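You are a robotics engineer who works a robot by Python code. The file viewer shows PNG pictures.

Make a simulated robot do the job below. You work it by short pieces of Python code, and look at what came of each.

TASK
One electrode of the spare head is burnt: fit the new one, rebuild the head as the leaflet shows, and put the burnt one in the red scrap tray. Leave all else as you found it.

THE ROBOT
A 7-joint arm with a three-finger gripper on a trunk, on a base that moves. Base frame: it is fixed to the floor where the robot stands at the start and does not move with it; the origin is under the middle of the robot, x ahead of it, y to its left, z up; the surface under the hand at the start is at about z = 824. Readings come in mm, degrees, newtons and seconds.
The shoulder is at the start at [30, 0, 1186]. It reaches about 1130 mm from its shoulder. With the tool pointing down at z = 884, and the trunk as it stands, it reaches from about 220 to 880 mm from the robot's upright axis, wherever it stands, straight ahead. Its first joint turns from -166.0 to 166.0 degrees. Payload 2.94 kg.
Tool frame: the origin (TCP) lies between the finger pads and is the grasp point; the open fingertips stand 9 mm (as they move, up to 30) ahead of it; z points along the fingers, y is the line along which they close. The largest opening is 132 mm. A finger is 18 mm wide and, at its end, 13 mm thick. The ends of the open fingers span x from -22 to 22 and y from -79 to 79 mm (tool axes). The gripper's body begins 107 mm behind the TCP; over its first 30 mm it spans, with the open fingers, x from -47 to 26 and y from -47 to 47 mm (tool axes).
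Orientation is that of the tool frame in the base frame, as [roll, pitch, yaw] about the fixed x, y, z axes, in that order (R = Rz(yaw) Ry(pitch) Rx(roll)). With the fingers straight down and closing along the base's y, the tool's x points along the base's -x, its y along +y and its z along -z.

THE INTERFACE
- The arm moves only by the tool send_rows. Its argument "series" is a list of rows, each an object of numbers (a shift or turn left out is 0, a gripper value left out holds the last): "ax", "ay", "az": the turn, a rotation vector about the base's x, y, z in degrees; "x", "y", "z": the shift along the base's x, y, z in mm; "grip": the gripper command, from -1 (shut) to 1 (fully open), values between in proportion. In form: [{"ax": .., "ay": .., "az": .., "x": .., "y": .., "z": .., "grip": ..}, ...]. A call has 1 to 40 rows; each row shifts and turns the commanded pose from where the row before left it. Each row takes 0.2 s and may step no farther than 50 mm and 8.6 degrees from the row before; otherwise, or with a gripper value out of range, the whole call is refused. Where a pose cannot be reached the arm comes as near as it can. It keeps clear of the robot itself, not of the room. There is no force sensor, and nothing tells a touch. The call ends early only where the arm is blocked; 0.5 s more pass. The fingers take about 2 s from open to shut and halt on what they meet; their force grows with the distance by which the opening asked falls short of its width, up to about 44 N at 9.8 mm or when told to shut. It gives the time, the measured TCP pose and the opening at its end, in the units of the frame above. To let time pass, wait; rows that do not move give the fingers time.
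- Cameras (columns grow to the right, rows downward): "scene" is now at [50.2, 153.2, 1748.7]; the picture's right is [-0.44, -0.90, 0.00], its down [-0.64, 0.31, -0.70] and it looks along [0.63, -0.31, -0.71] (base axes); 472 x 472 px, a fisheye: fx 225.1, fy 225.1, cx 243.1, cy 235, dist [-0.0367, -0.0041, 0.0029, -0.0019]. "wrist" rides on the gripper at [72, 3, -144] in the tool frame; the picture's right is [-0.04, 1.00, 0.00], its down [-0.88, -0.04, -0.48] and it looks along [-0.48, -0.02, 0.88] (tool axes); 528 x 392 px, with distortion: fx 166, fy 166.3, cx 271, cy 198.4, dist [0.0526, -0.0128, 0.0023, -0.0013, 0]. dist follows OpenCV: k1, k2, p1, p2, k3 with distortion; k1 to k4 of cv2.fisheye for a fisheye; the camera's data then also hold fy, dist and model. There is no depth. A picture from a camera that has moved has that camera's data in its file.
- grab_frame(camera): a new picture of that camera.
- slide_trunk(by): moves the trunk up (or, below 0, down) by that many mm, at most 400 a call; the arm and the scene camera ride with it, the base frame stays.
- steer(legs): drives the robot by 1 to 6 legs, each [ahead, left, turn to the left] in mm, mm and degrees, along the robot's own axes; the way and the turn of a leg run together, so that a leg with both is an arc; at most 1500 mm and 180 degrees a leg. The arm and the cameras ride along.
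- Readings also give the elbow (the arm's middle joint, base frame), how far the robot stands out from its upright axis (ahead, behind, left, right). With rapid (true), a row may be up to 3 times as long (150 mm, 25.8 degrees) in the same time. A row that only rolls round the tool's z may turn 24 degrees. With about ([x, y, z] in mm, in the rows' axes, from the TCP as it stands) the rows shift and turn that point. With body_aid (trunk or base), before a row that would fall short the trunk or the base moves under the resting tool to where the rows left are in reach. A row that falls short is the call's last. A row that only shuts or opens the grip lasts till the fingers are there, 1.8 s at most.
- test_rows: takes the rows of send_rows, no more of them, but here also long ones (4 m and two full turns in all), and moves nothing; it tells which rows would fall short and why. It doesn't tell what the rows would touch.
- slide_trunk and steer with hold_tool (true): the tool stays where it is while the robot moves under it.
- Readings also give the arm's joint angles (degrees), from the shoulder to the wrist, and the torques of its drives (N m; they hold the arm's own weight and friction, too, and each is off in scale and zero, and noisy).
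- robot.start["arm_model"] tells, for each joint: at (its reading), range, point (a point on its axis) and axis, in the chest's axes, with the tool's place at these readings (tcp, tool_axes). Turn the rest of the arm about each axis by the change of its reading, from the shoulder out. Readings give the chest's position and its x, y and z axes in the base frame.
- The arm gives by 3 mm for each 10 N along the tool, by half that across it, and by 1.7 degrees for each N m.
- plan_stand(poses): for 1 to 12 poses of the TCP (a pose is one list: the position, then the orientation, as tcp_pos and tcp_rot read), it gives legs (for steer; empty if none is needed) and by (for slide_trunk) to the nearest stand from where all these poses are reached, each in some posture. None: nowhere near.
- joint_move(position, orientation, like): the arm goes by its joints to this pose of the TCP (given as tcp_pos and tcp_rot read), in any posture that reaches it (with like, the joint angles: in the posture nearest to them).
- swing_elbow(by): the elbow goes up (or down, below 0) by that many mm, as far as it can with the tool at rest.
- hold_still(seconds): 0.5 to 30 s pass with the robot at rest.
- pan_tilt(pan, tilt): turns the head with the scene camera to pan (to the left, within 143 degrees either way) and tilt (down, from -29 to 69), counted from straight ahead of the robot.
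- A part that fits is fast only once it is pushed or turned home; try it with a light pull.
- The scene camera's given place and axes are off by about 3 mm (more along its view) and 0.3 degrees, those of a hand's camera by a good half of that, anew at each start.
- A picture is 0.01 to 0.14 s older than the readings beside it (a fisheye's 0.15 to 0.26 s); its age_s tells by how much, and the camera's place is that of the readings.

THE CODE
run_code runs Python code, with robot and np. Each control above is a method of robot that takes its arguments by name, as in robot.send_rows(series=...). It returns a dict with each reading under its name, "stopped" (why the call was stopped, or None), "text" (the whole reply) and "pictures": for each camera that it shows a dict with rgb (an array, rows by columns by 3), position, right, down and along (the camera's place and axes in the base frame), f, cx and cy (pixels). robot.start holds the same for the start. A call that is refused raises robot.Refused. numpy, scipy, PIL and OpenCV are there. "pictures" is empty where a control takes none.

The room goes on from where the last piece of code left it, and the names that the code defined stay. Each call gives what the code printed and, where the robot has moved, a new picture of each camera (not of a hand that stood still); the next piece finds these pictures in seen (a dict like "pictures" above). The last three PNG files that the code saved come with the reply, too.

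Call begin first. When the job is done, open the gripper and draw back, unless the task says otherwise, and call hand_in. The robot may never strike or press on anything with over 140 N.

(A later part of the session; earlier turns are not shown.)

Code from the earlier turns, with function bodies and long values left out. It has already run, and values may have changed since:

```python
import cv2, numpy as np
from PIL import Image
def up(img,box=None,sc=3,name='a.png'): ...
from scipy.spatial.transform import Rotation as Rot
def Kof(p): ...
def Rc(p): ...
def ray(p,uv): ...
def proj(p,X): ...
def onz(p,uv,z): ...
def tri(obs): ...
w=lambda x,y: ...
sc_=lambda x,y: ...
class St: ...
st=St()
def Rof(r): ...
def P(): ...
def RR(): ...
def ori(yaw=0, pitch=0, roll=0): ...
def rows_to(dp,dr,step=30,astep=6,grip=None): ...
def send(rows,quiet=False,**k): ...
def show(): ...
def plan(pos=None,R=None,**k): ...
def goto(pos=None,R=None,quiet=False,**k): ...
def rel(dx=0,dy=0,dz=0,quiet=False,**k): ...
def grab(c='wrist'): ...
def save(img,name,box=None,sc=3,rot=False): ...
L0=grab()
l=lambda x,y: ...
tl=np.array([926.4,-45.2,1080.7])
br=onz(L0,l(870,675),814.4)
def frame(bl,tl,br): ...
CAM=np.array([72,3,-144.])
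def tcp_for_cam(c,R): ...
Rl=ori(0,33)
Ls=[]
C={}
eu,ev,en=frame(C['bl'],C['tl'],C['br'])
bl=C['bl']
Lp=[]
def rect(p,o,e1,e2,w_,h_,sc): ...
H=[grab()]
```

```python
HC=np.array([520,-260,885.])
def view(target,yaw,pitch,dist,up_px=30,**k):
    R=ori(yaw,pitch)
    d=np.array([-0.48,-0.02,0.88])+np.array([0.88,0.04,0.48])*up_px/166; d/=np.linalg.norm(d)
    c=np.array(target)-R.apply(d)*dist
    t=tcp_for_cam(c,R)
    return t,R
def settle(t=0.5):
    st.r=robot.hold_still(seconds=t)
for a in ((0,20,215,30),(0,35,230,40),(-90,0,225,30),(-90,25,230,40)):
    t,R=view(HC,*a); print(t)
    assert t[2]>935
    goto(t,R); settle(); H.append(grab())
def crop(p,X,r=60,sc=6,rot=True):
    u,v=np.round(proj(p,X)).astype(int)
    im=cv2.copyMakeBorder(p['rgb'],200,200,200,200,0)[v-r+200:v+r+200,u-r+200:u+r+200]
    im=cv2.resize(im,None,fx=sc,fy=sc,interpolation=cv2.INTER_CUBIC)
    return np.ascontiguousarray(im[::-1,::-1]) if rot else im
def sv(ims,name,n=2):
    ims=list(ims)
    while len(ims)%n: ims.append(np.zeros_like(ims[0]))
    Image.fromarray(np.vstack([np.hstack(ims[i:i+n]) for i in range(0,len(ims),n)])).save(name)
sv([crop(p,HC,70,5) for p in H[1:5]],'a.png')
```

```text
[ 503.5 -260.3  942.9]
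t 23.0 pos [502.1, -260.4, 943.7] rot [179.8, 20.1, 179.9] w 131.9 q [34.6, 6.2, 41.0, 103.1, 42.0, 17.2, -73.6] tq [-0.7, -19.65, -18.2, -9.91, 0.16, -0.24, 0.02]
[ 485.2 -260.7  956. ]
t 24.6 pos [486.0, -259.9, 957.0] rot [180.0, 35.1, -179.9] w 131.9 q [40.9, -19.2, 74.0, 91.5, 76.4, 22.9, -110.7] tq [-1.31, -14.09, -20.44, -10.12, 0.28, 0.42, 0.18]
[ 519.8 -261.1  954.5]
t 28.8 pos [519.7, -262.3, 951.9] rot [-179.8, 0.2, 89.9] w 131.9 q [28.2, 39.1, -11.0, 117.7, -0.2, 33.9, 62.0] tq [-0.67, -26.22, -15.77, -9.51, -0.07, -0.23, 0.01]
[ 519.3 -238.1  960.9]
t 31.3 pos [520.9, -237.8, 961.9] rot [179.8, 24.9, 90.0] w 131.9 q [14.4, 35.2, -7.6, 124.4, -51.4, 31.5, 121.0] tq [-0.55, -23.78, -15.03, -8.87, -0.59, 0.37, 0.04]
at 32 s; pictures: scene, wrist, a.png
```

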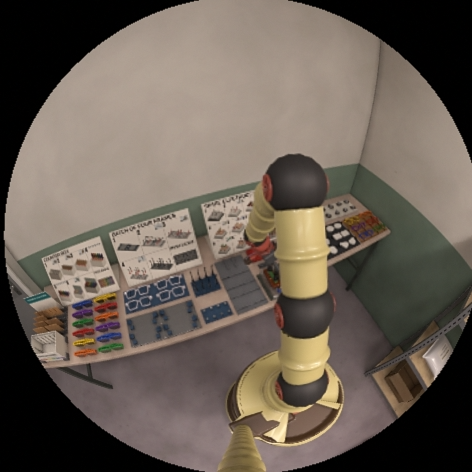

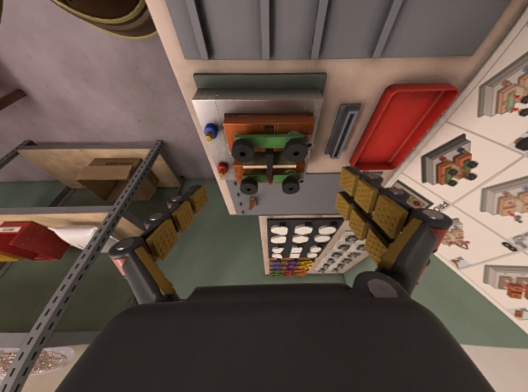

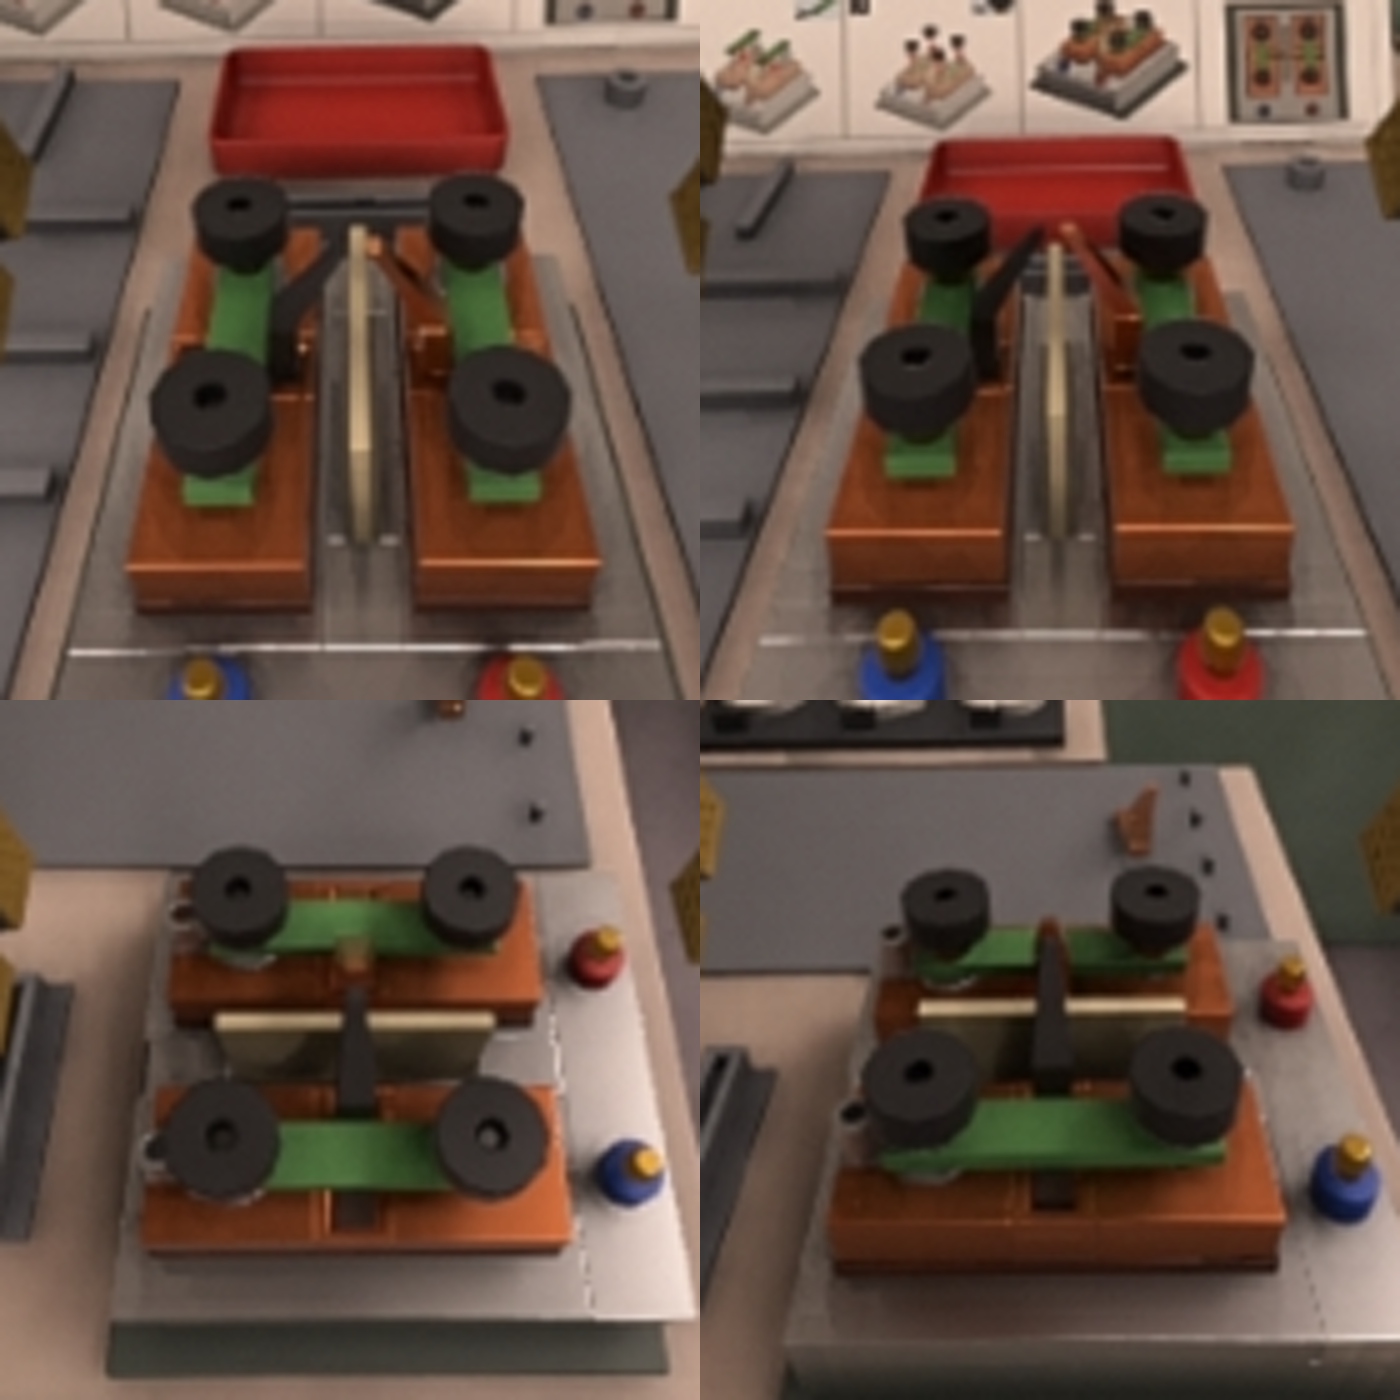

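```python
for a in ((-90,42,245,45),(-135,10,225,30),(-180,0,225,30),(-180,20,225,35)):
    t,R=view(HC,*a); print(t)
    assert t[2]>935
    rows=plan(t,R); tx=robot.test_rows(series=rows[:40])['text']
    if 'every row' not in tx: print(tx); continue
    send(rows); settle(); H.append(grab())
sv([crop(p,HC,70,5) for p in H[5:9]],'a.png')
```

```text
[ 519.2 -208.1  965.1]
t 33.5 pos [519.1, -208.8, 964.4] rot [-179.8, 42.1, 90.1] w 131.9 q [3.5, 37.3, -4.1, 124.9, -70.4, 45.2, 148.5] tq [-0.7, -23.92, -14.54, -7.62, -0.71, 1.11, 0.09]
[ 527.6 -252.1  953.7]
t 37.0 pos [527.8, -251.8, 954.3] rot [179.9, 10.3, 45.2] w 131.9 q [22.4, 39.4, -8.0, 113.2, -14.8, 39.9, 124.1] tq [-1.1, -26.8, -16.28, -9.33, -0.53, -0.04, 0.07]
[ 518.9 -259.8  954.5]
t 39.5 pos [517.9, -259.1, 954.4] rot [179.9, -0.4, -0.4] w 131.9 q [28.2, 36.1, -5.9, 115.8, 0.3, 33.3, 151.9] tq [-0.95, -24.79, -16.05, -9.95, -0.19, -0.29, 0.03]
[ 537.6 -259.5  954.7]
t 42.0 pos [538.6, -258.3, 953.3] rot [-180.0, 20.1, 0.0] w 131.9 q [23.5, 47.8, -8.3, 98.4, -9.0, 60.7, 162.3] tq [-0.4, -29.97, -18.28, -10.27, -0.57, 0.61, 0.03]
at 42 s; pictures: scene, wrist, a.png
```

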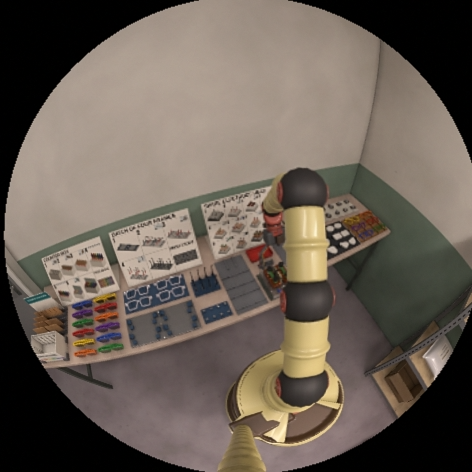

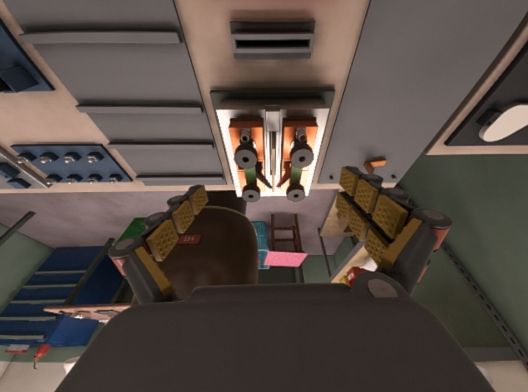

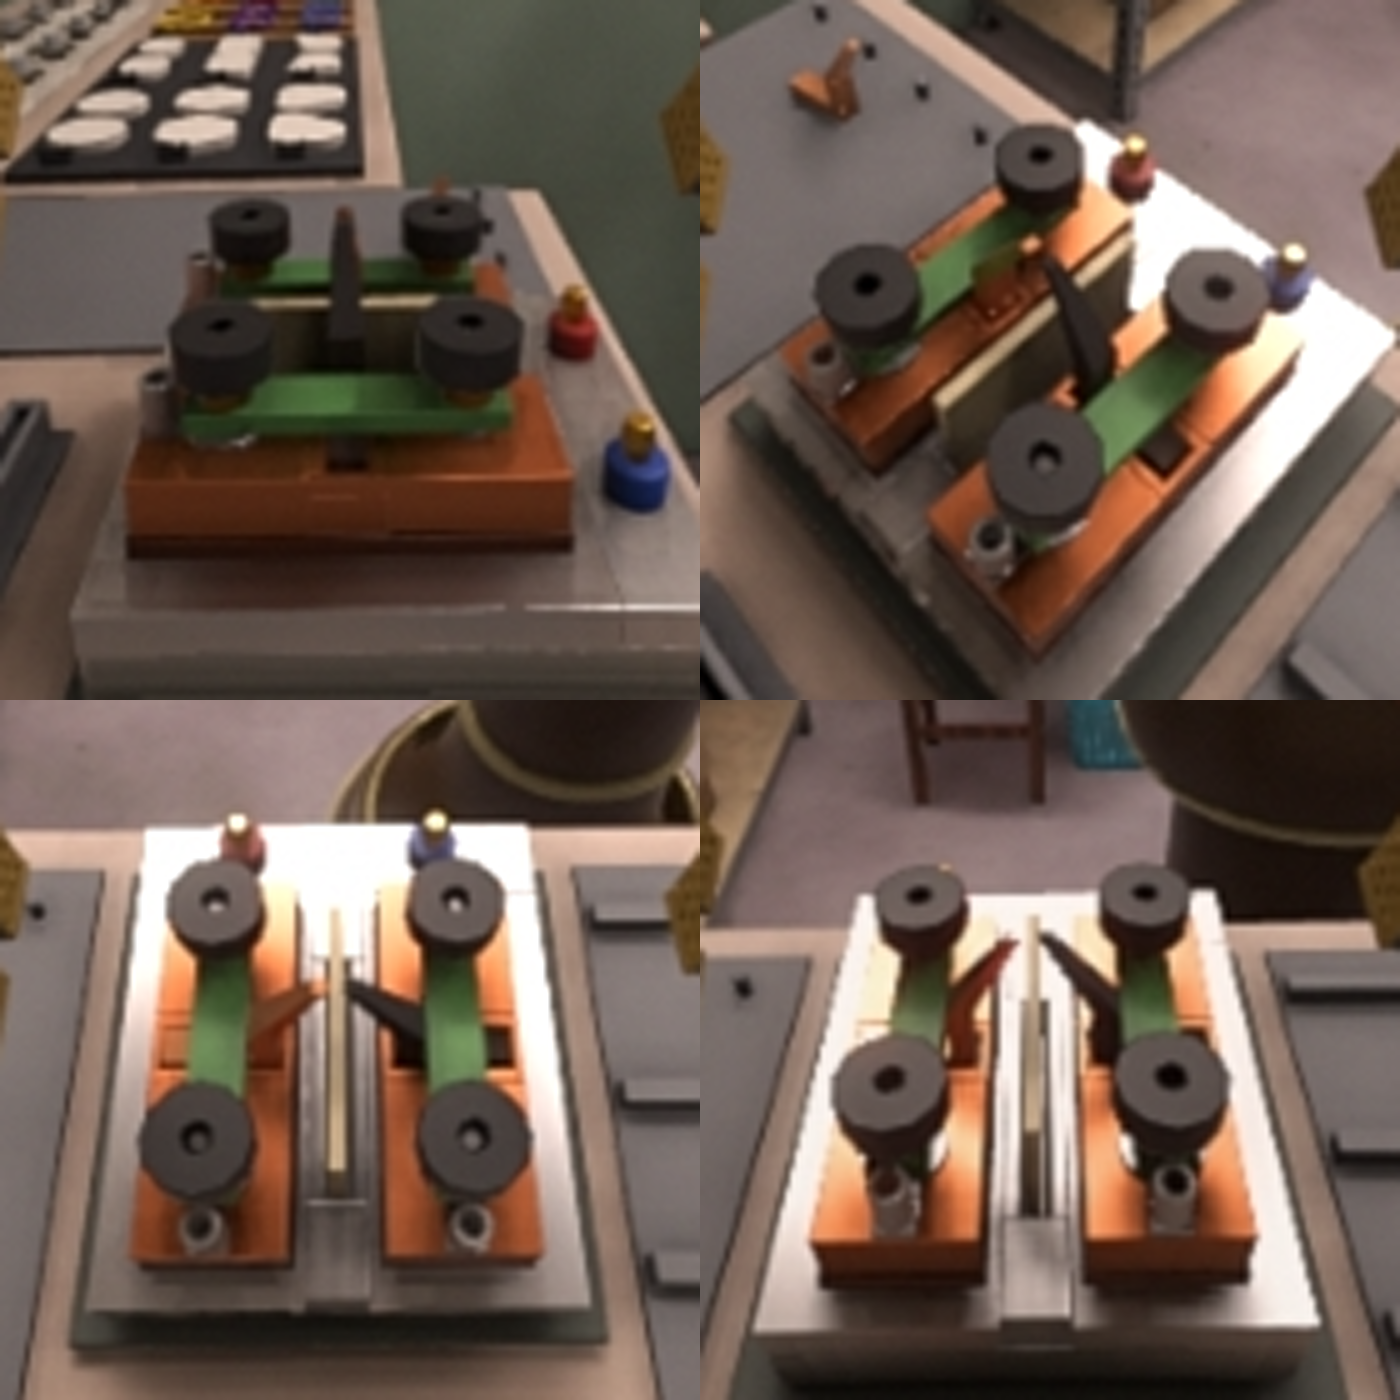

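```python
def uncrop(p,X,xy,r=70,sc=5,rot=True):
    u,v=np.round(proj(p,X)).astype(int); x,y=xy
    if rot: x=2*r*sc-1-x; y=2*r*sc-1-y
    return np.array([u-r+(x+.5)/sc-.5,v-r+(y+.5)/sc-.5])
ann={1:dict(NA=(210,394),NB=(238,204),NC=(508,391),ND=(475,202),B1=(128,567),B2=(312,566),R1=(414,564),R2=(600,562)),
2:dict(NA=(216,355),NB=(246,217),NC=(495,351),ND=(463,213),B1=(128,534),B2=(306,531),R1=(413,528),R2=(592,526),TB=(197,624),TR=(522,620)),
3:dict(NA=(492,436),NB=(221,436),NC=(470,187),ND=(237,187),B1=(571,541),B4=(141,544),TB=(649,463),TR=(607,238)),
4:dict(NA=(486,369),NB=(218,371),NC=(455,191),ND=(245,194),B1=(585,519),B4=(129,521),TB=(655,447),TR=(594,262)),
5:dict(NA=(470,321),NB=(221,325),NC=(440,210),ND=(249,214),B1=(573,478),B4=(126,483),TB=(641,421),TR=(575,291)),
6:dict(NA=(517,287),NB=(344,456),NC=(340,153),ND=(168,283),TB=(595,253),TR=(436,146)),
7:dict(NA=(456,199),NB=(474,437),NC=(215,199),ND=(197,438),TB=(436,123),TR=(237,124),B4=(545,556),R3=(131,561)),
8:dict(NA=(444,191),NB=(472,375),NC=(220,194),ND=(190,378),B4=(557,538),R3=(112,542))}
OBS=[]
for i,d in ann.items():
    for n,xy in d.items(): OBS.append((H[i],n,uncrop(H[i],HC,xy)))
h0=lambda x,y:np.array([150+(1249-x+.5)/5-.5,20+(1049-y+.5)/5-.5])
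for n,xy in dict(NA=(513,781),NB=(533,461),NC=(825,780),ND=(795,460),B1=(437,889),R2=(902,886),B4=(483,395),R3=(837,394),TB=(516,1031),TR=(824,1030)).items(): OBS.append((H[0],n,h0(*xy)))
for p in H:
    print(p['R'].inv().apply(p['position']-p['tcp']), np.round(p['R'].inv().apply(p['along']),4).tolist(),p['age_s'])
from scipy.optimize import least_squares
def adj(p,m):
    q=dict(p); Rm=Rc(p); q['position']=p['position']+Rm.T@m[:3]
    Rn=Rot.from_rotvec(np.radians(m[3:6])).as_matrix()@Rm
    q['right'],q['down'],q['along']=Rn; return q
def BA(OBS,prior=(2,2,3,.25,.25,.25)):
    names=sorted({n for _,n,_ in OBS})
    X0=[tri([(p,uv) for p,m,uv in OBS if m==n])[0] for n in names]
    def res(x):
        m=x[:6];X=x[6:].reshape(-1,3)
        return np.r_[np.concatenate([(proj(adj(p,m),X[names.index(n)])-uv)/0.4 for p,n,uv in OBS]),m/np.array(prior)]
    x0=np.r_[np.zeros(6),np.ravel(X0)]
    o=least_squares(res,x0)
    cov=np.linalg.inv(o.jac.T@o.jac)
    print('rms0',np.sqrt(np.mean(res(x0)[:-6]**2))*.4,'rms',np.sqrt(np.mean(o.fun[:-6]**2))*.4,'m',np.round(o.x[:6],2).tolist(),'sd',np.round(np.sqrt(np.diag(cov))[:6],2).tolist())
    return o.x[:6],dict(zip(names,o.x[6:].reshape(-1,3))),o.fun[:-6].reshape(-1,2)*.4
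M,PT,rs=BA(OBS)
for n in PT: print(n,PT[n])
for i,p in enumerate(H): print(i,np.round(np.mean([r for r,o in zip(rs,OBS) if o[0] is p],0),2).tolist())
```

```text
[  71.8    2.1 -143.5] [-0.4757, -0.0183, 0.8794] 0.024
[  73.3    2.6 -143.9] [-0.4755, -0.0209, 0.8794] 0.022
[  73.4    1.9 -142.6] [-0.477, -0.0176, 0.8786] 0.041
[  71.7    1.8 -143.9] [-0.4744, -0.0187, 0.88] 0.018
[  71.2    2.4 -142.5] [-0.4759, -0.0197, 0.8793] 0.036
[  71.5    5.6 -142.7] [-0.4738, -0.0205, 0.8804] 0.04
[  71.     3.5 -141.3] [-0.4741, -0.0198, 0.8802] 0.046
[  72.4    3.5 -142.4] [-0.4749, -0.0219, 0.8798] 0.017
[  72.6    3.4 -143.3] [-0.4758, -0.0208, 0.8793] 0.038
rms0 0.616291673636366 rms 0.5023649747383654 m [0.77, 1.36, -5.33, 0.17, 0.25, 0.44] sd [0.6, 0.5, 0.86, 0.12, 0.16, 0.11]
B1 [ 467.1 -211.1  881.6]
B2 [ 464.1 -250.1  883.3]
B4 [ 571.7 -214.1  882.8]
NA [ 488.7 -230.3  912. ]
NB [ 549.3 -232.4  912. ]
NC [ 486.5 -293.   912.1]
ND [ 547.  -295.1  912. ]
R1 [ 463.4 -272.4  883.9]
R2 [ 463.8 -311.8  881.8]
R3 [ 568.6 -313.8  883.1]
TB [ 445.1 -228.7  882.8]
TR [ 442.9 -291.2  882.9]
0 [-0.02, -0.0]
1 [0.08, 0.23]
2 [0.01, 0.19]
3 [0.76, -0.12]
4 [0.29, -0.2]
5 [-1.38, 0.16]
6 [-0.53, -0.1]
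7 [0.64, 0.17]
8 [-0.01, -0.46]
at 42 s; pictures: none, as the robot has not moved
```

```python
for i in range(3):
    r=robot.hold_still(seconds=0.5); print({k:r[k] for k in ('time','tcp_pos','tcp_rot','robot x, y, heading','chest position','joint angles')})
    g=robot.grab_frame(camera='wrist'); p=g['pictures']['wrist']; print(p['position'],p['along'].tolist())
print(g.keys()); print(g['text'])
def fromtcp(p):
    q=dict(p); R=p['R']
    q['position']=p['tcp']+R.apply([72,3,-143.2])
    for k in ('right','down','along'): q[k]=R.apply(AX[k])
    return q
AX={k:np.mean([p['R'].inv().apply(p[k]) for p in H],0) for k in ('right','down','along')}
Hq={id(p):fromtcp(p) for p in H}
O2=[(Hq[id(p)],n,uv) for p,n,uv in OBS]
M2,PT2,rs=BA(O2)
for n in PT2: print(n,PT2[n])
for i,p in enumerate(H): print(i,np.round(np.mean([r for r,o in zip(rs,OBS) if o[0] is p],0),2).tolist())
```

```text
{'time': 43.0, 'tcp_pos': [537.4, -260.2, 953.3], 'tcp_rot': [-180.0, 20.1, 0.0], 'robot x, y, heading': [-0.4, 2.1, -0.2], 'chest position': [5.9, -2.2, 1191.8], 'joint angles': [23.5, 47.8, -8.3, 98.3, -9.0, 60.7, 162.3]}
[ 654.7 -263.7 1062.9] [-0.7489, 0.0207, -0.6623]
{'time': 43.5, 'tcp_pos': [537.4, -260.3, 953.3], 'tcp_rot': [-180.0, 20.1, 0.0], 'robot x, y, heading': [-0.4, 2.1, -0.2], 'chest position': [5.9, -2.2, 1191.8], 'joint angles': [23.5, 47.8, -8.3, 98.3, -9.0, 60.7, 162.3]}
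[ 654.7 -263.7 1062.9] [-0.7489, 0.0207, -0.6623]
{'time': 44.0, 'tcp_pos': [537.4, -260.2, 953.3], 'tcp_rot': [-180.0, 20.1, 0.0], 'robot x, y, heading': [-0.4, 2.1, -0.2], 'chest position': [5.9, -2.2, 1191.8], 'joint angles': [23.5, 47.8, -8.3, 98.3, -9.0, 60.7, 162.3]}
[ 654.7 -263.7 1062.9] [-0.7489, 0.0207, -0.6623]
dict_keys(['stopped', 'text', 'taken', 'pictures'])
taken
rms0 0.4096569918282209 rms 0.28584771430464 m [-0.71, 0.33, -2.98, 0.21, -0.12, 0.31] sd [0.59, 0.49, 0.85, 0.12, 0.16, 0.11]
B1 [ 467.8 -210.8  882.1]
B2 [ 465.4 -249.7  883.7]
B4 [ 570.9 -214.1  882.5]
NA [ 489.  -230.   911.9]
NB [ 548.9 -232.   911.8]
NC [ 486.9 -292.   912.1]
ND [ 546.7 -294.1  911.9]
R1 [ 464.6 -271.6  884.3]
R2 [ 464.7 -310.3  882.6]
R3 [ 568. -313.  883.]
TB [ 446.  -228.2  883.1]
TR [ 444.1 -290.1  883.4]
0 [-0.07, 0.0]
1 [0.21, 0.05]
2 [0.02, -0.12]
3 [-0.07, 0.06]
4 [-0.19, 0.37]
5 [0.39, 0.06]
6 [-0.39, -0.12]
7 [0.16, 0.03]
8 [-0.23, -0.4]
at 44 s; pictures: scene, wrist
```

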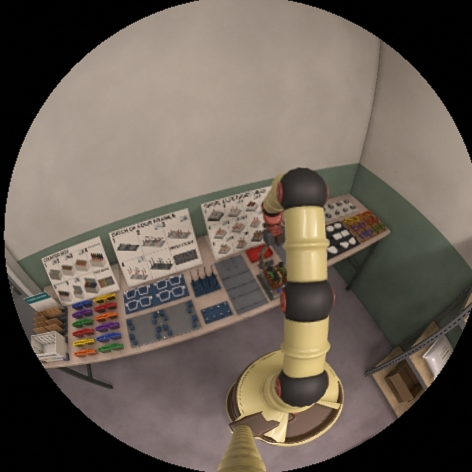

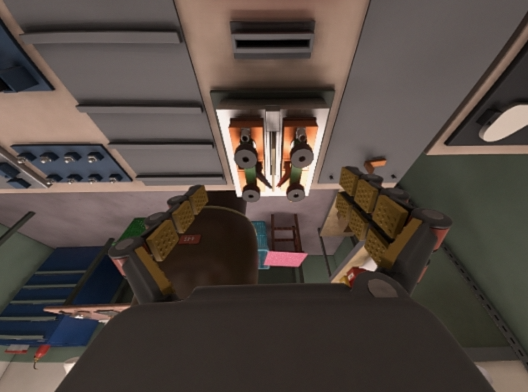

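```python
Mcal=M2.copy()
def cal(p): return adj(fromtcp(p),Mcal)
EC=np.array([475,-430,838.])
goto([520,-300,990],ori(-150,0))
E=[]
for a in ((-180,15,215,35),(-135,10,215,35),(-90,0,215,35),(-45,10,215,35),(0,0,215,35),(0,30,215,35)):
    t,R=view(EC,*a)
    if a[0] in(-135,-90,-45): 
        t,R=view(EC,a[0],a[1],250,a[3])
    print(t)
    rows=plan(t,R); tx=robot.test_rows(series=rows[:40])['text']
    if 'every row' not in tx: print(tx); continue
    send(rows); settle(); E.append(grab())
sv([crop(cal(p),EC,35,7) for p in E],'a.png',3)
```

```text
t 46.3 pos [521.3, -299.5, 990.4] rot [179.9, 0.2, 30.2] w 131.9 q [31.5, 35.0, -6.4, 111.4, -0.1, 39.8, 118.4] tq [-0.24, -26.08, -16.59, -10.45, -0.22, -0.31, 0.01]
[ 481.2 -429.4  900.4]
t 48.6 pos [481.9, -430.1, 901.0] rot [-179.7, 15.0, -0.1] w 131.9 q [39.7, 52.5, -5.4, 92.2, -11.7, 52.8, 148.5] tq [-1.02, -31.08, -19.3, -10.42, -0.47, 0.44, 0.03]
[ 486.5 -418.3  932. ]
t 51.1 pos [484.6, -416.9, 932.5] rot [179.8, 9.7, 45.1] w 131.9 q [38.5, 43.0, -2.9, 102.0, -15.0, 39.6, 108.2] tq [-0.27, -28.6, -18.47, -10.89, -0.41, -0.14, 0.07]
[ 474.8 -430.1  933.4]
t 54.2 pos [475.7, -430.2, 932.1] rot [179.8, 0.1, 90.0] w 131.9 q [44.2, 42.0, -2.1, 101.8, 0.1, 37.9, 45.8] tq [-0.38, -29.27, -18.2, -10.27, -0.04, -0.28, 0.01]
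[ 463.3 -418.5  932. ]
t 56.9 pos [463.3, -418.8, 932.8] rot [-179.9, 9.9, 135.1] w 131.9 q [44.1, 35.2, 1.9, 110.8, -0.4, 21.9, 1.2] tq [-0.37, -25.79, -17.55, -9.89, -0.05, -0.38, 0.08]
[ 485.2 -430.6  899.9]
t 59.5 pos [484.1, -429.8, 900.6] rot [-179.9, 0.1, -179.9] w 131.9 q [43.6, 44.0, 1.0, 98.9, 0.2, 35.7, -43.9] tq [-0.6, -29.68, -18.28, -9.4, -0.09, -0.11, 0.08]
[ 452.9 -430.6  896.7]
t 61.5 pos [454.6, -430.6, 895.9] rot [180.0, 29.8, -179.8] w 131.9 q [56.1, 29.9, 21.1, 105.3, 77.4, 25.1, -128.5] tq [-0.62, -25.05, -17.74, -8.11, 0.15, 0.76, 0.15]
at 62 s; pictures: scene, wrist, a.png
```

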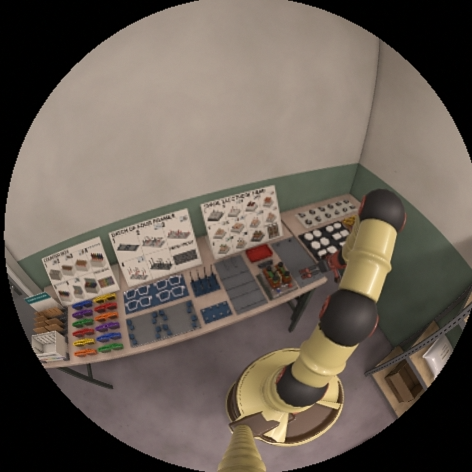

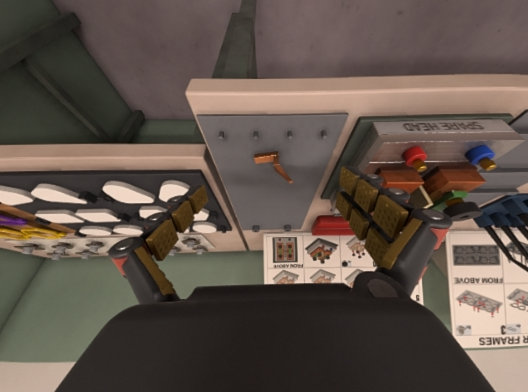

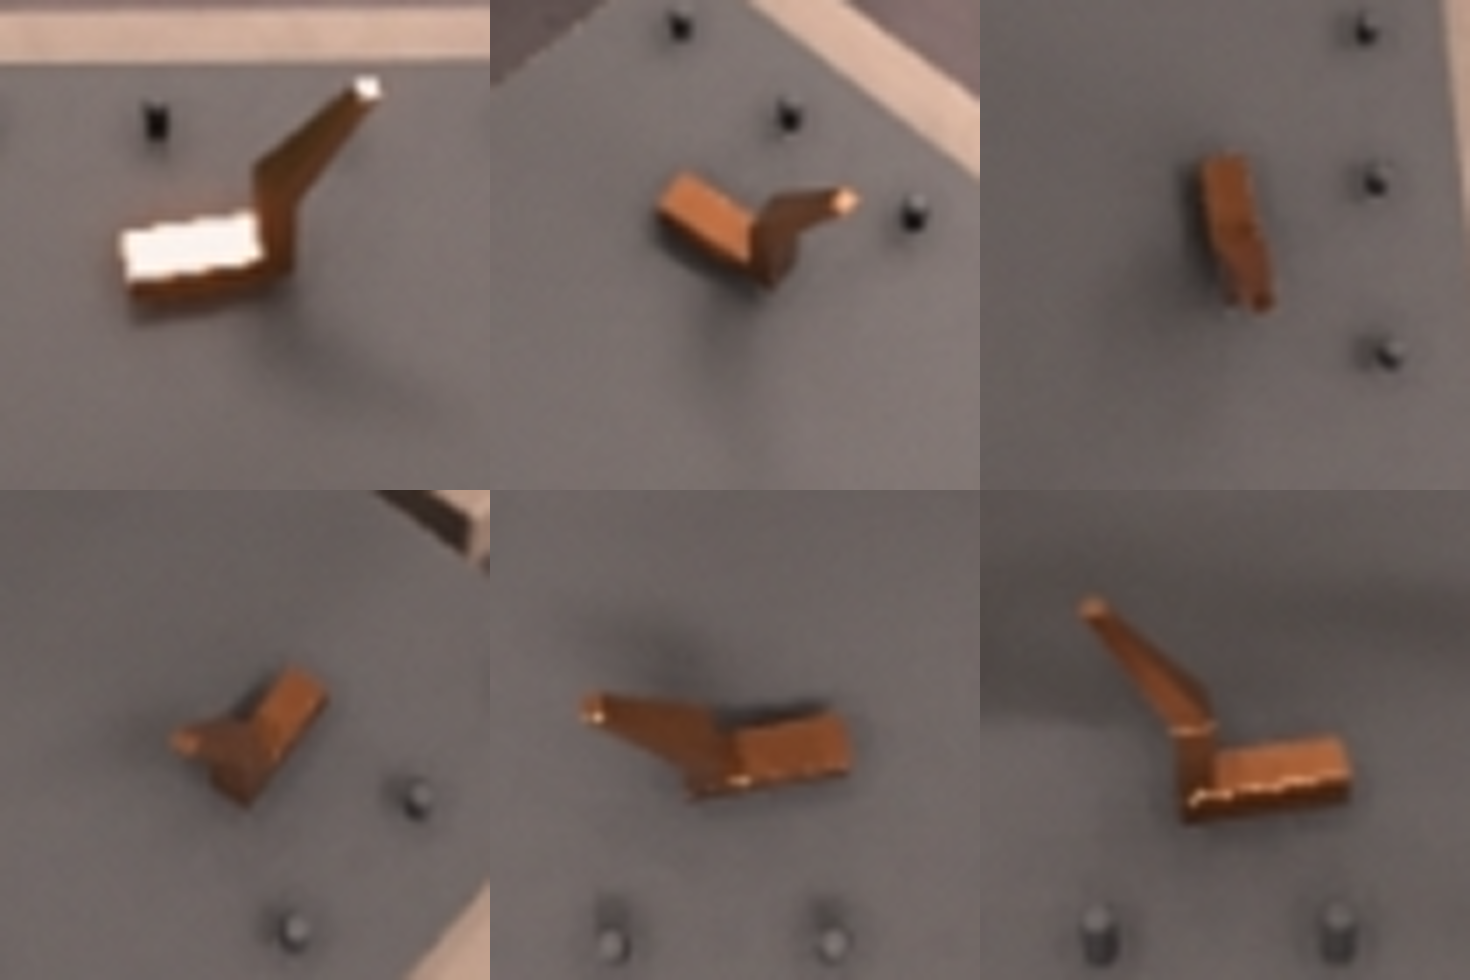

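```python
ea=[dict(tip=(368,88),f1=(122,232),f2=(128,283),p2=(156,108)),dict(tip=(354,201),f1=(195,172),f2=(168,208)),dict(tip=(281,298),f1=(263,152),f2=(220,156)),
dict(tip=(184,252),f1=(329,203),f2=(303,175)),dict(tip=(104,215),f1=(363,272),f2=(351,220),p2=(343,455),p3=(121,456)),dict(tip=(113,115),f1=(371,287),f2=(360,246),p2=(357,424),p3=(119,428))]
ea[0].pop('p2')
OE=[]
for p,d in zip(E,ea):
    q=fromtcp(p)
    for n,xy in d.items(): OE.append((q,'e'+n,uncrop(cal(p),EC,xy,35,7)))
M3,PT3,rs=BA(O2+OE)
for n in PT3: print(n,PT3[n])
def rend(p,parts,box,ss=4,blur=0.7):
    im=np.zeros(((box[3]-box[1])*ss,(box[2]-box[0])*ss),np.uint8)
    for V in parts:
        uv=(proj(p,V)-box[:2]+.5)*ss-.5
        h=cv2.convexHull(np.round(uv*64).astype(np.int32))
        cv2.fillConvexPoly(im,h,255,cv2.LINE_8,6)
    im=cv2.resize(im.astype(np.float32)/255,None,fx=1/ss,fy=1/ss,interpolation=cv2.INTER_AREA)
    return cv2.GaussianBlur(im,(0,0),blur)
def boxv(x0,x1,y0,y1,z0,z1): return np.array([[x,y,z] for x in (x0,x1) for y in (y0,y1) for z in (z0,z1)],float)
# electrode frame: origin under the column's front face; +x along the foot, tip toward -x
def elec(g):
    L,Wd,Hf,Tc,Hc,tx,tz,tw=g
    return [boxv(0,L,-Wd/2,Wd/2,0,Hf),boxv(0,Tc,-Wd/2,Wd/2,0,Hc),np.r_[boxv(0,Tc,-Wd/2,Wd/2,Hc,Hc),boxv(-tx-tw/2,-tx+tw/2,-tw/2,tw/2,tz,tz)]]
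def place(parts,o,yaw,R=None):
    R=R or Rot.from_euler('z',yaw,degrees=True); return [R.apply(V)+o for V in parts]
def overlay(p,parts,X,r=35,sc=7,col=(0,255,255),rot=True):
    im=crop(p,X,r,sc,rot=False); u,v=np.round(proj(p,X)).astype(int)
    for V in parts:
        uv=(proj(p,V)-[u-r,v-r]+.5)*sc-.5
        h=cv2.convexHull(np.round(uv*16).astype(np.int32)); cv2.polylines(im,[h],True,col,1,cv2.LINE_AA,4)
    return np.ascontiguousarray(im[::-1,::-1]) if rot else im
Mcal=M3.copy()
Ec=[cal(p) for p in E]; data=[]
for p in Ec:
    u,v=np.round(proj(p,EC)).astype(int); bx=np.array([u-28,v-28,u+28,v+28]); im=p['rgb'][bx[1]:bx[3],bx[0]:bx[2]].astype(float)
    sat=(im[...,0]-im[...,2]); bg=np.median(sat); 
    m=np.clip((sat-bg-3)/np.minimum(np.maximum(cv2.dilate(sat,np.ones((3,3)))-bg-3,30),90),0,1); m[im.min(2)>200]=1
    data.append((p,bx,m))
def resE(x):
    parts=place(elec(x[4:12]),x[:3],x[3]); out=[]
    for i,(p,bx,m) in enumerate(data):
        sh=x[12+3*i:15+3*i]
        out.append((rend(p,[V+sh for V in parts],bx,8)-m).ravel()); out.append(sh*0.5)
    return np.concatenate(out)
def lsq(f,x0,h,it=12):
    x=np.array(x0,float); h=np.array(h,float)*np.ones(len(x)); lam=1e-2; r=f(x)
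    for k in range(it):
        J=np.array([(f(x+np.eye(len(x))[i]*h[i])-f(x-np.eye(len(x))[i]*h[i]))/(2*h[i]) for i in range(len(x))]).T
        A=J.T@J; ok=False
        for t in range(6):
            d=-np.linalg.solve(A+lam*np.diag(np.diag(A)+1e-9),J.T@r); r2=f(x+d)
            if r2@r2<r@r: x=x+d;r=r2;lam/=3;ok=True;break
            lam*=5
        if not ok or np.abs(d/h).max()<0.05: break
    return x,r@r
xE,c=lsq(resE,np.r_[473,-415,826,-82,30,10,7,6,20,12,40,3,np.zeros(18)],np.r_[.3,.3,.3,1,.3*np.ones(26)])
print(xE,c)
sv([overlay(p,place(elec(xE[4:12]),xE[:3]+xE[12+3*i:15+3*i],xE[3]),EC) for i,p in enumerate(Ec)],'a.png',3)
```

```text
rms0 0.4042302792996042 rms 0.3244123251791769 m [-0.62, 0.15, -2.16, 0.17, -0.12, 0.33] sd [0.53, 0.47, 0.8, 0.12, 0.15, 0.11]
B1 [ 468.  -210.9  881.9]
B2 [ 465.4 -249.6  883.8]
B4 [ 570.8 -214.2  882.3]
NA [ 489.1 -230.   911.6]
NB [ 548.8 -232.1  911.5]
NC [ 487.1 -291.9  911.8]
ND [ 546.7 -294.   911.5]
R1 [ 464.6 -271.5  884.3]
R2 [ 464.9 -310.1  882.4]
R3 [ 568.  -312.9  882.8]
TB [ 446.3 -228.2  882.9]
TR [ 444.3 -290.   883.1]
ef1 [ 468.9 -452.2  831.7]
ef2 [ 478.9 -451.3  831.6]
ep2 [ 438.1 -446.5  832.7]
ep3 [ 439.5 -408.7  832.2]
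etip [ 468.6 -408.7  872.5]
[ 470.4 -421.1  826.9  -82.9   30.3    9.9    7.     5.9   21.4   17.4   52.    -0.4    1.5   -0.3    0.7   -1.3   -0.1    0.7    0.3    0.2   -0.2    0.7
    0.5   -0.2   -0.3   -0.1    0.1   -0.9   -0.3   -1.1] 250.96093868884518
at 62 s; pictures: a.png
```

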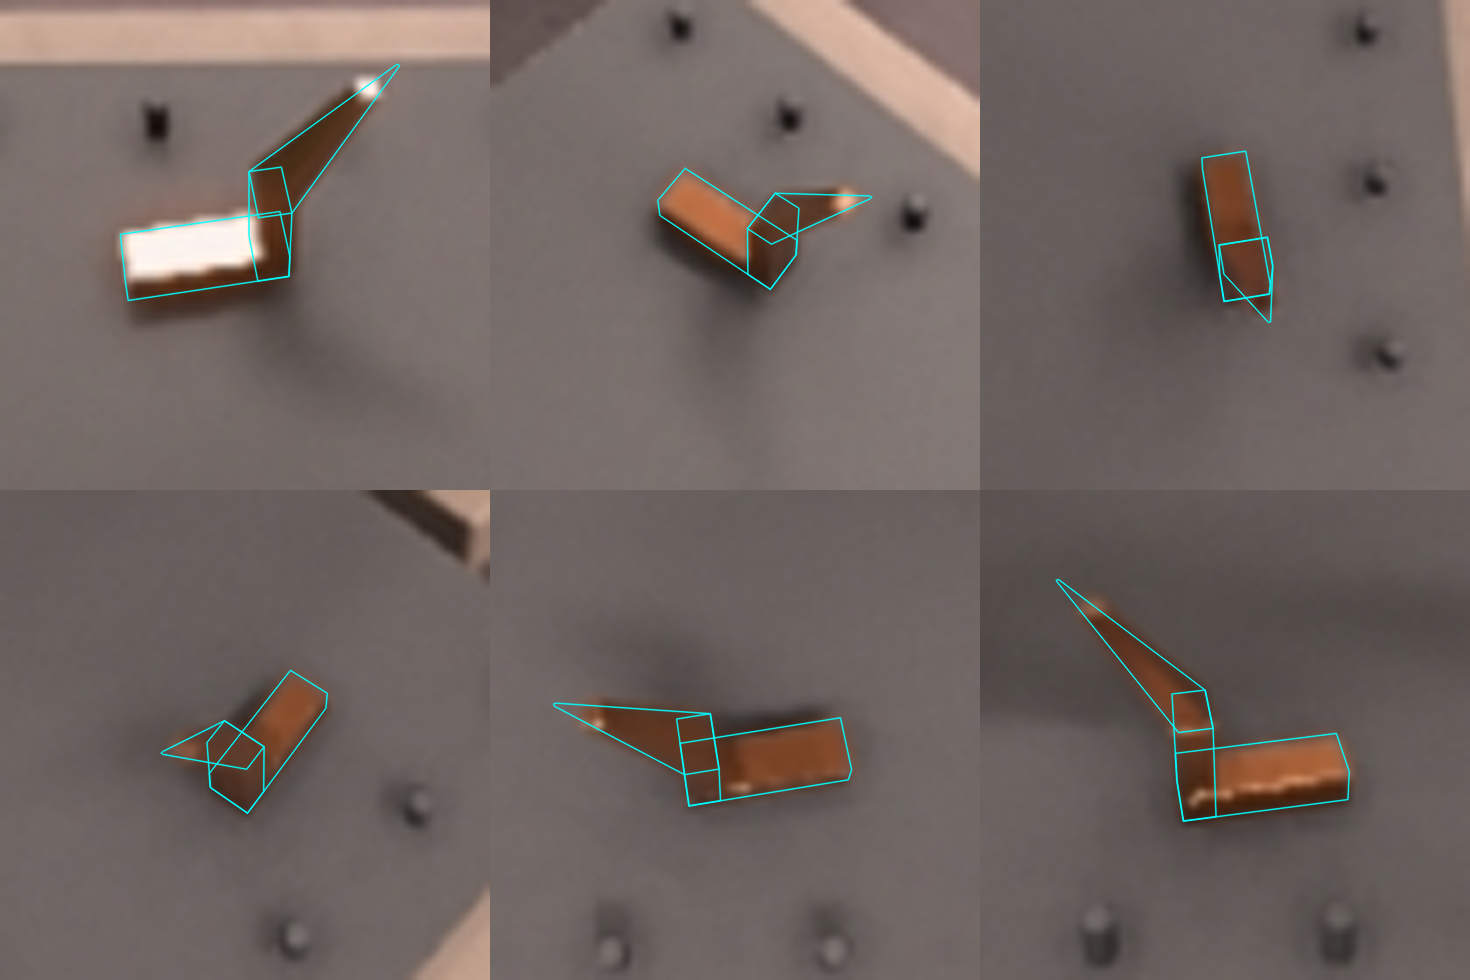

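```python
xE[4:12]=[30,10,7,6,21,12.5,46,3.5]; GE=xE[4:12].copy()
goto([580,-420,960],ori(0,0)); settle(); 
def grip(wd,quiet=False):
    g=float(np.clip(wd/66-1,-1,1)); r=robot.send_rows(series=[dict(grip=g)]); st.r=r; settle()
    if not quiet: show()
F=[]
for wd in (80,45,28,16,10,0):
    grip(wd); p=grab(); p['w']=st.r['grip_width']; F.append(p)
def cropuv(p,u,v,r=50,sc=5,rot=False):
    im=p['rgb'][v-r:v+r,u-r:u+r]; im=cv2.resize(im,None,fx=sc,fy=sc,interpolation=cv2.INTER_CUBIC); return im[::-1,::-1] if rot else im
sv([cropuv(p,271,205,50,5) for p in F],'a.png',3)
```

```text
t 64.1 pos [583.5, -418.9, 959.7] rot [-179.9, 0.2, -179.8] w 131.9 q [37.3, 47.5, -4.0, 88.1, 0.2, 47.7, -37.6] tq [-0.93, -31.45, -19.95, -11.97, -0.14, -0.1, 0.03]
t 66.8 pos [582.1, -418.2, 961.2] rot [180.0, 0.1, -179.8] w 80.2 q [37.3, 47.5, -3.9, 88.1, 0.2, 47.9, -37.7] tq [-0.8, -31.48, -19.97, -11.68, -0.14, -0.05, 0.01]
t 68.5 pos [580.2, -418.9, 960.4] rot [179.9, 0.1, -179.7] w 44.7 q [37.4, 47.5, -3.9, 88.1, 0.2, 48.0, -37.8] tq [-0.68, -31.75, -20.1, -11.82, -0.2, -0.06, 0.02]
t 70.1 pos [582.2, -419.2, 959.0] rot [179.9, 0.1, -179.7] w 28.1 q [37.4, 47.6, -4.0, 87.9, 0.2, 48.2, -37.8] tq [-0.82, -31.53, -20.28, -11.91, -0.15, -0.03, -0.03]
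t 71.3 pos [582.2, -419.0, 959.0] rot [179.8, 0.0, -179.7] w 15.8 q [37.4, 47.6, -4.0, 87.9, 0.3, 48.3, -37.8] tq [-0.87, -31.78, -20.25, -11.95, -0.15, -0.09, 0.03]
t 72.6 pos [582.1, -418.9, 958.9] rot [179.9, 0.3, -179.8] w 10.1 q [37.4, 47.4, -3.9, 88.1, 0.4, 47.8, -38.0] tq [-0.85, -31.8, -20.33, -11.84, -0.18, -0.05, 0.03]
t 74.1 pos [582.2, -418.8, 958.9] rot [179.9, 0.2, -179.8] w 0.0 q [37.4, 47.4, -3.9, 88.1, 0.4, 47.9, -38.0] tq [-0.87, -31.92, -20.17, -11.86, -0.22, -0.01, 0.03]
at 74 s; pictures: scene, wrist, a.png
```

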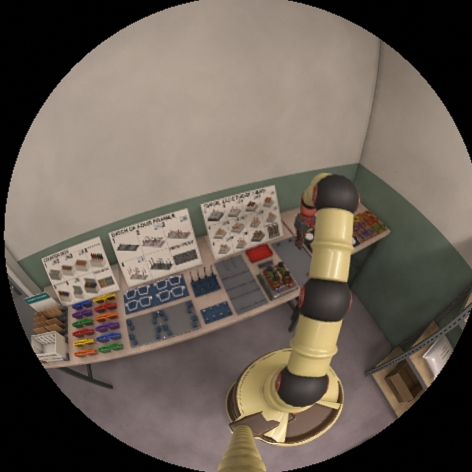

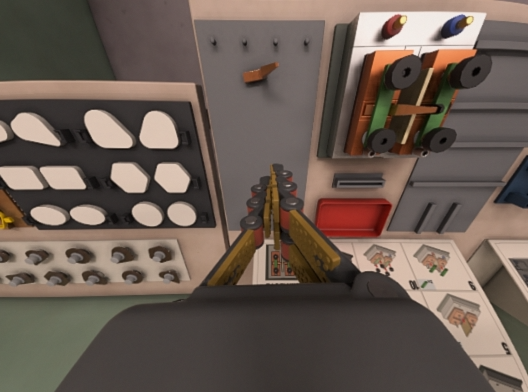

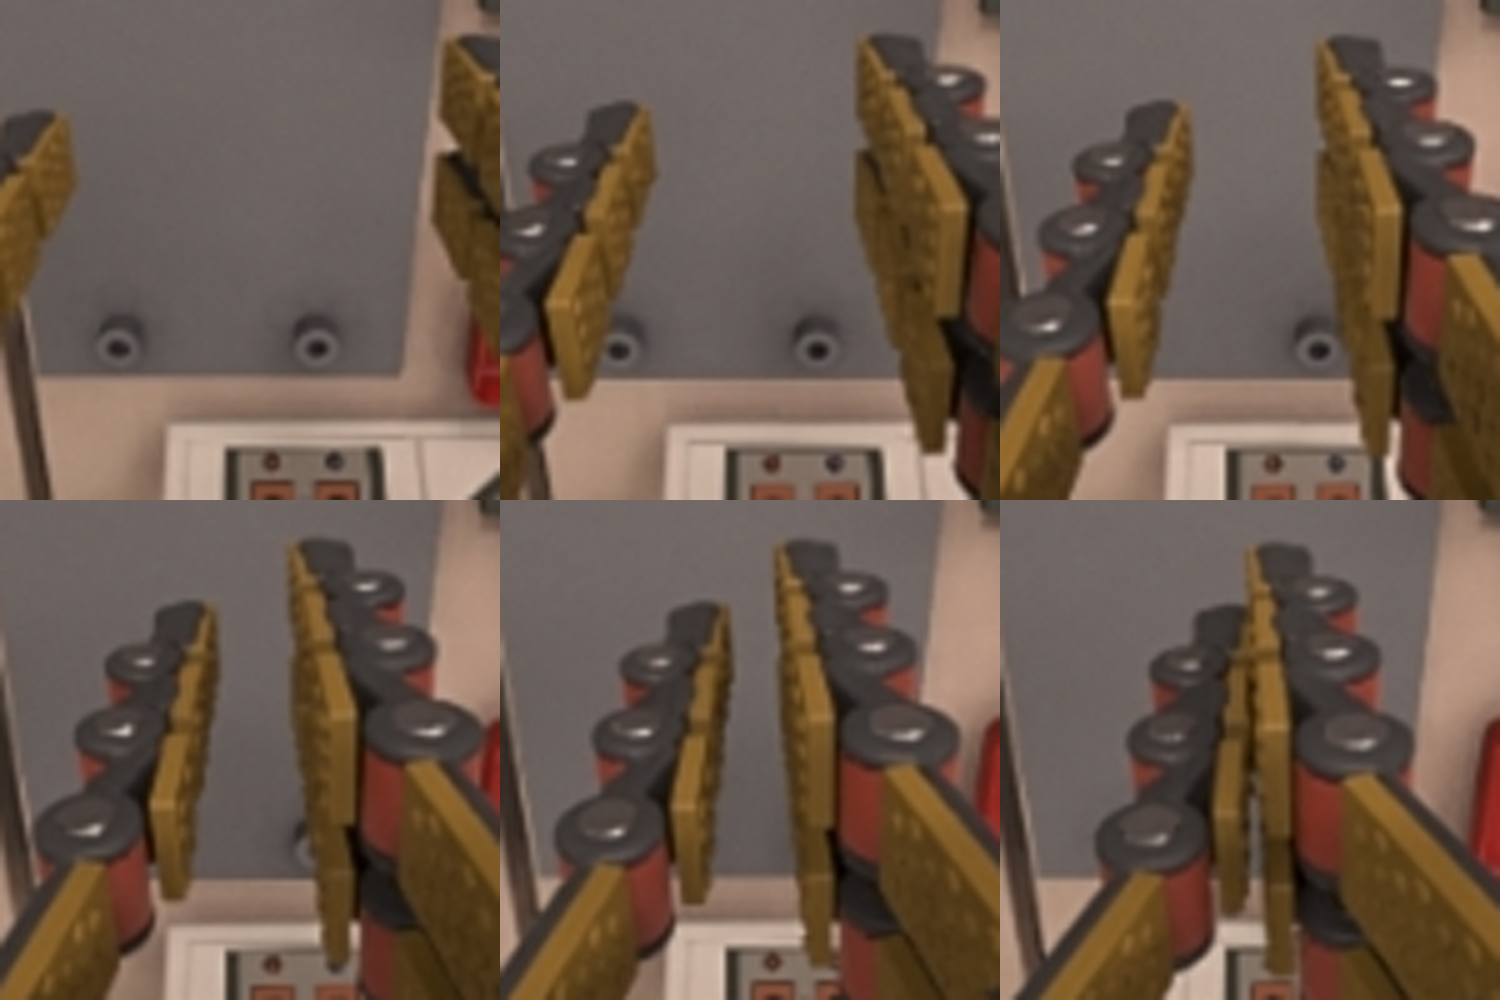

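```python
def toolcam():
    p=dict(F[0]); p['tcp']=np.zeros(3); p['R']=Rot.identity(); return cal(p)
TCm=toolcam(); print(TCm['position'])
def onx(uv,x):
    d=ray(TCm,uv); return TCm['position']+d*(x-TCm['position'][0])/d[0]
f=lambda x,y:(221+(x%500+.5)/5-.5,155+(y%500+.5)/5-.5)
for wd,a,b in ((80,(66,114),(445,39)),(45,(648,105),(858,36)),(28,(1188,104),(1317,38)),(16,(213,603),(288,541)),(10,(727,604),(774,543)),(0,None,(1246,548))):
    print(wd,onx(f(*a),9) if a else None,onx(f(*b),22))
print('far corners w45',onx(f(657,172),-9),onx(f(856,95),4),onx(f(856,153),-4),onx(f(854,208),-22))
print('open',onx(w(378,540),9),onx(w(929,466),22))
print('pad1 base w45',onx(f(611,162),9),onx(f(889,85),22))
# drift between frames by image registration
def shift(a,b,box):
    A=cv2.cvtColor(a['rgb'][box[1]:box[3],box[0]:box[2]],cv2.COLOR_RGB2GRAY).astype(np.float32);B=cv2.cvtColor(b['rgb'][box[1]:box[3],box[0]:box[2]],cv2.COLOR_RGB2GRAY).astype(np.float32)
    Wm=np.eye(2,3,dtype=np.float32); cv2.findTransformECC(A,B,Wm,cv2.MOTION_TRANSLATION,(3,100,1e-6),None,3); return Wm[:,2]
for p in F: print(np.round(shift(F[0],p,(330,20,500,150)),2).tolist(),np.round(shift(F[0],p,(10,100,180,190)),2).tolist(),p['tcp'])
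```

```text
[  72.9    2.4 -145.2]
80 [  9.  -39.7  21.9] [22.  40.3 23.2]
45 [  9.  -22.6  25.7] [22.  22.9 27.7]
28 [  9.  -13.9  25.5] [22.  14.3 27.3]
16 [ 9.  -8.5 25.6] [22.   8.1 26. ]
10 [ 9.  -5.4 24.7] [22.   5.1 24.9]
0 None [22.  -0.7 22.1]
far corners w45 [ -9.  -22.7  29.7] [ 4.  24.4 40.9] [-4.  22.9 25.5] [-22.   23.7  33.2]
open [  9.  -64.6   4. ] [22.  67.   6.1]
pad1 base w45 [  9.  -26.3  -3.7] [22.  25.  -3.2]
[-0.0, 0.0] [0.0, 0.0] [ 582.1 -418.2  961.2]
[-0.3199999928474426, 0.9800000190734863] [0.20000000298023224, 0.5799999833106995] [ 580.2 -418.9  960.4]
[0.10999999940395355, 0.8199999928474426] [0.36000001430511475, 0.5699999928474426] [ 582.2 -419.2  959. ]
[-0.3100000023841858, 1.0399999618530273] [0.05999999865889549, 0.7099999785423279] [ 582.2 -419.   959. ]
[0.3100000023841858, 0.46000000834465027] [0.05999999865889549, 0.3100000023841858] [ 582.1 -418.9  958.9]
[-0.03999999910593033, 0.49000000953674316] [-0.30000001192092896, 0.3799999952316284] [ 582.2 -418.8  958.9]
at 74 s; pictures: none, as the robot has not moved
```

```python
Hc=[cal(p) for p in H]
def T(obs): 
    X,e=tri([(Hc[i],uncrop(H[i],HC,xy)) for i,xy in obs]); return X,np.abs(e).max()
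HO=np.mean([PT3[n] for n in ('NA','NB','NC','ND')],0)*[1,1,0]; HY=-2.0; RH=Rot.from_euler('z',HY,degrees=True)
toH=lambda X:RH.inv().apply(np.array(X,float)-HO)
frH=lambda X:RH.apply(np.array(X,float))+HO
for n in PT3: print(n,toH(PT3[n]))
for n,o in dict(sepfront=[(1,(360,450)),(2,(357,414)),(3,(493,318)),(4,(486,302))],seprear=[(1,(357,227)),(2,(355,244)),(3,(216,318)),(4,(219,304)),(7,(338,470)),(8,(331,431))],
 strapfo=[(1,(184,486)),(2,(186,458)),(4,(524,450)),(5,(513,408))],strapfo_b=[(1,(184,503)),(2,(186,478)),(4,(524,463)),(5,(511,428))],
 lug=[(3,(153,448)),(4,(152,413)),(5,(155,377)),(6,(290,535)),(7,(471,527)),(8,(474,488))],
 burnt_tip=[(2,(335,232)),(5,(344,211)),(6,(347,259)),(7,(353,290)),(8,(345,237))],
 good_tip=[(1,(373,245)),(2,(369,228)),(6,(330,243)),(7,(319,289)),(8,(314,241))],
 plate_ro=[(3,(113,618)),(4,(87,640)),(5,(73,611)),(7,(590,611)),(8,(619,629))]).items():
    X,e=T(o); print(n,toH(X),round(e,2))
def cyl(x,y,r,z0,z1,n=24):
    a=np.arange(n)*2*np.pi/n; return np.array([[x+r*np.cos(t),y+r*np.sin(t),z] for t in a for z in (z0,z1)])
parts=[cyl(-30,31,14,911.6,911.6),cyl(-30,31,14,899.6,899.6),cyl(30,31,14,911.6,911.6),cyl(30,31,14,899.6,899.6),boxv(-52,52,11,51,882.5,882.5),boxv(-38,38,23,39,891,891)]
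parts=[frH(V) for V in parts]
sv([overlay(Hc[i],parts,frH([0,31,890]),50,7) for i in (2,3,5,8)],'a.png')
```

```text
B1 [-51.7  49.4 881.9]
B2 [-53.   10.5 883.8]
B4 [ 51.1  49.6 882.3]
NA [-29.9  31.  911.6]
NB [ 29.8  31.  911.5]
NC [-29.8 -31.  911.8]
ND [ 29.9 -31.  911.5]
R1 [-53.  -11.4 884.3]
R2 [-51.3 -49.9 882.4]
R3 [ 51.8 -49.1 882.8]
TB [-72.8  31.2 882.9]
TR [-72.6 -30.6 883.1]
ef1 [ -42.4 -191.8  831.7]
ef2 [ -32.4 -190.6  831.6]
ep2 [ -73.4 -187.1  832.7]
ep3 [ -73.3 -149.4  832.2]
etip [ -44.2 -148.4  872.5]
sepfront [-35.   -0.3 898.5] 0.2
seprear [ 34.8  -0.1 898.6] 0.6
strapfo [-39.6  38.  891.5] 0.6
strapfo_b [-40.   38.3 886.1] 0.5
lug [ 47.2  30.7 896.7] 0.7
burnt_tip [  0.3   3.4 926.2] 1.4
good_tip [  0.3  -3.9 925.1] 0.5
plate_ro [ 61.3  64.4 860.5] 1.0
at 74 s; pictures: a.png
```

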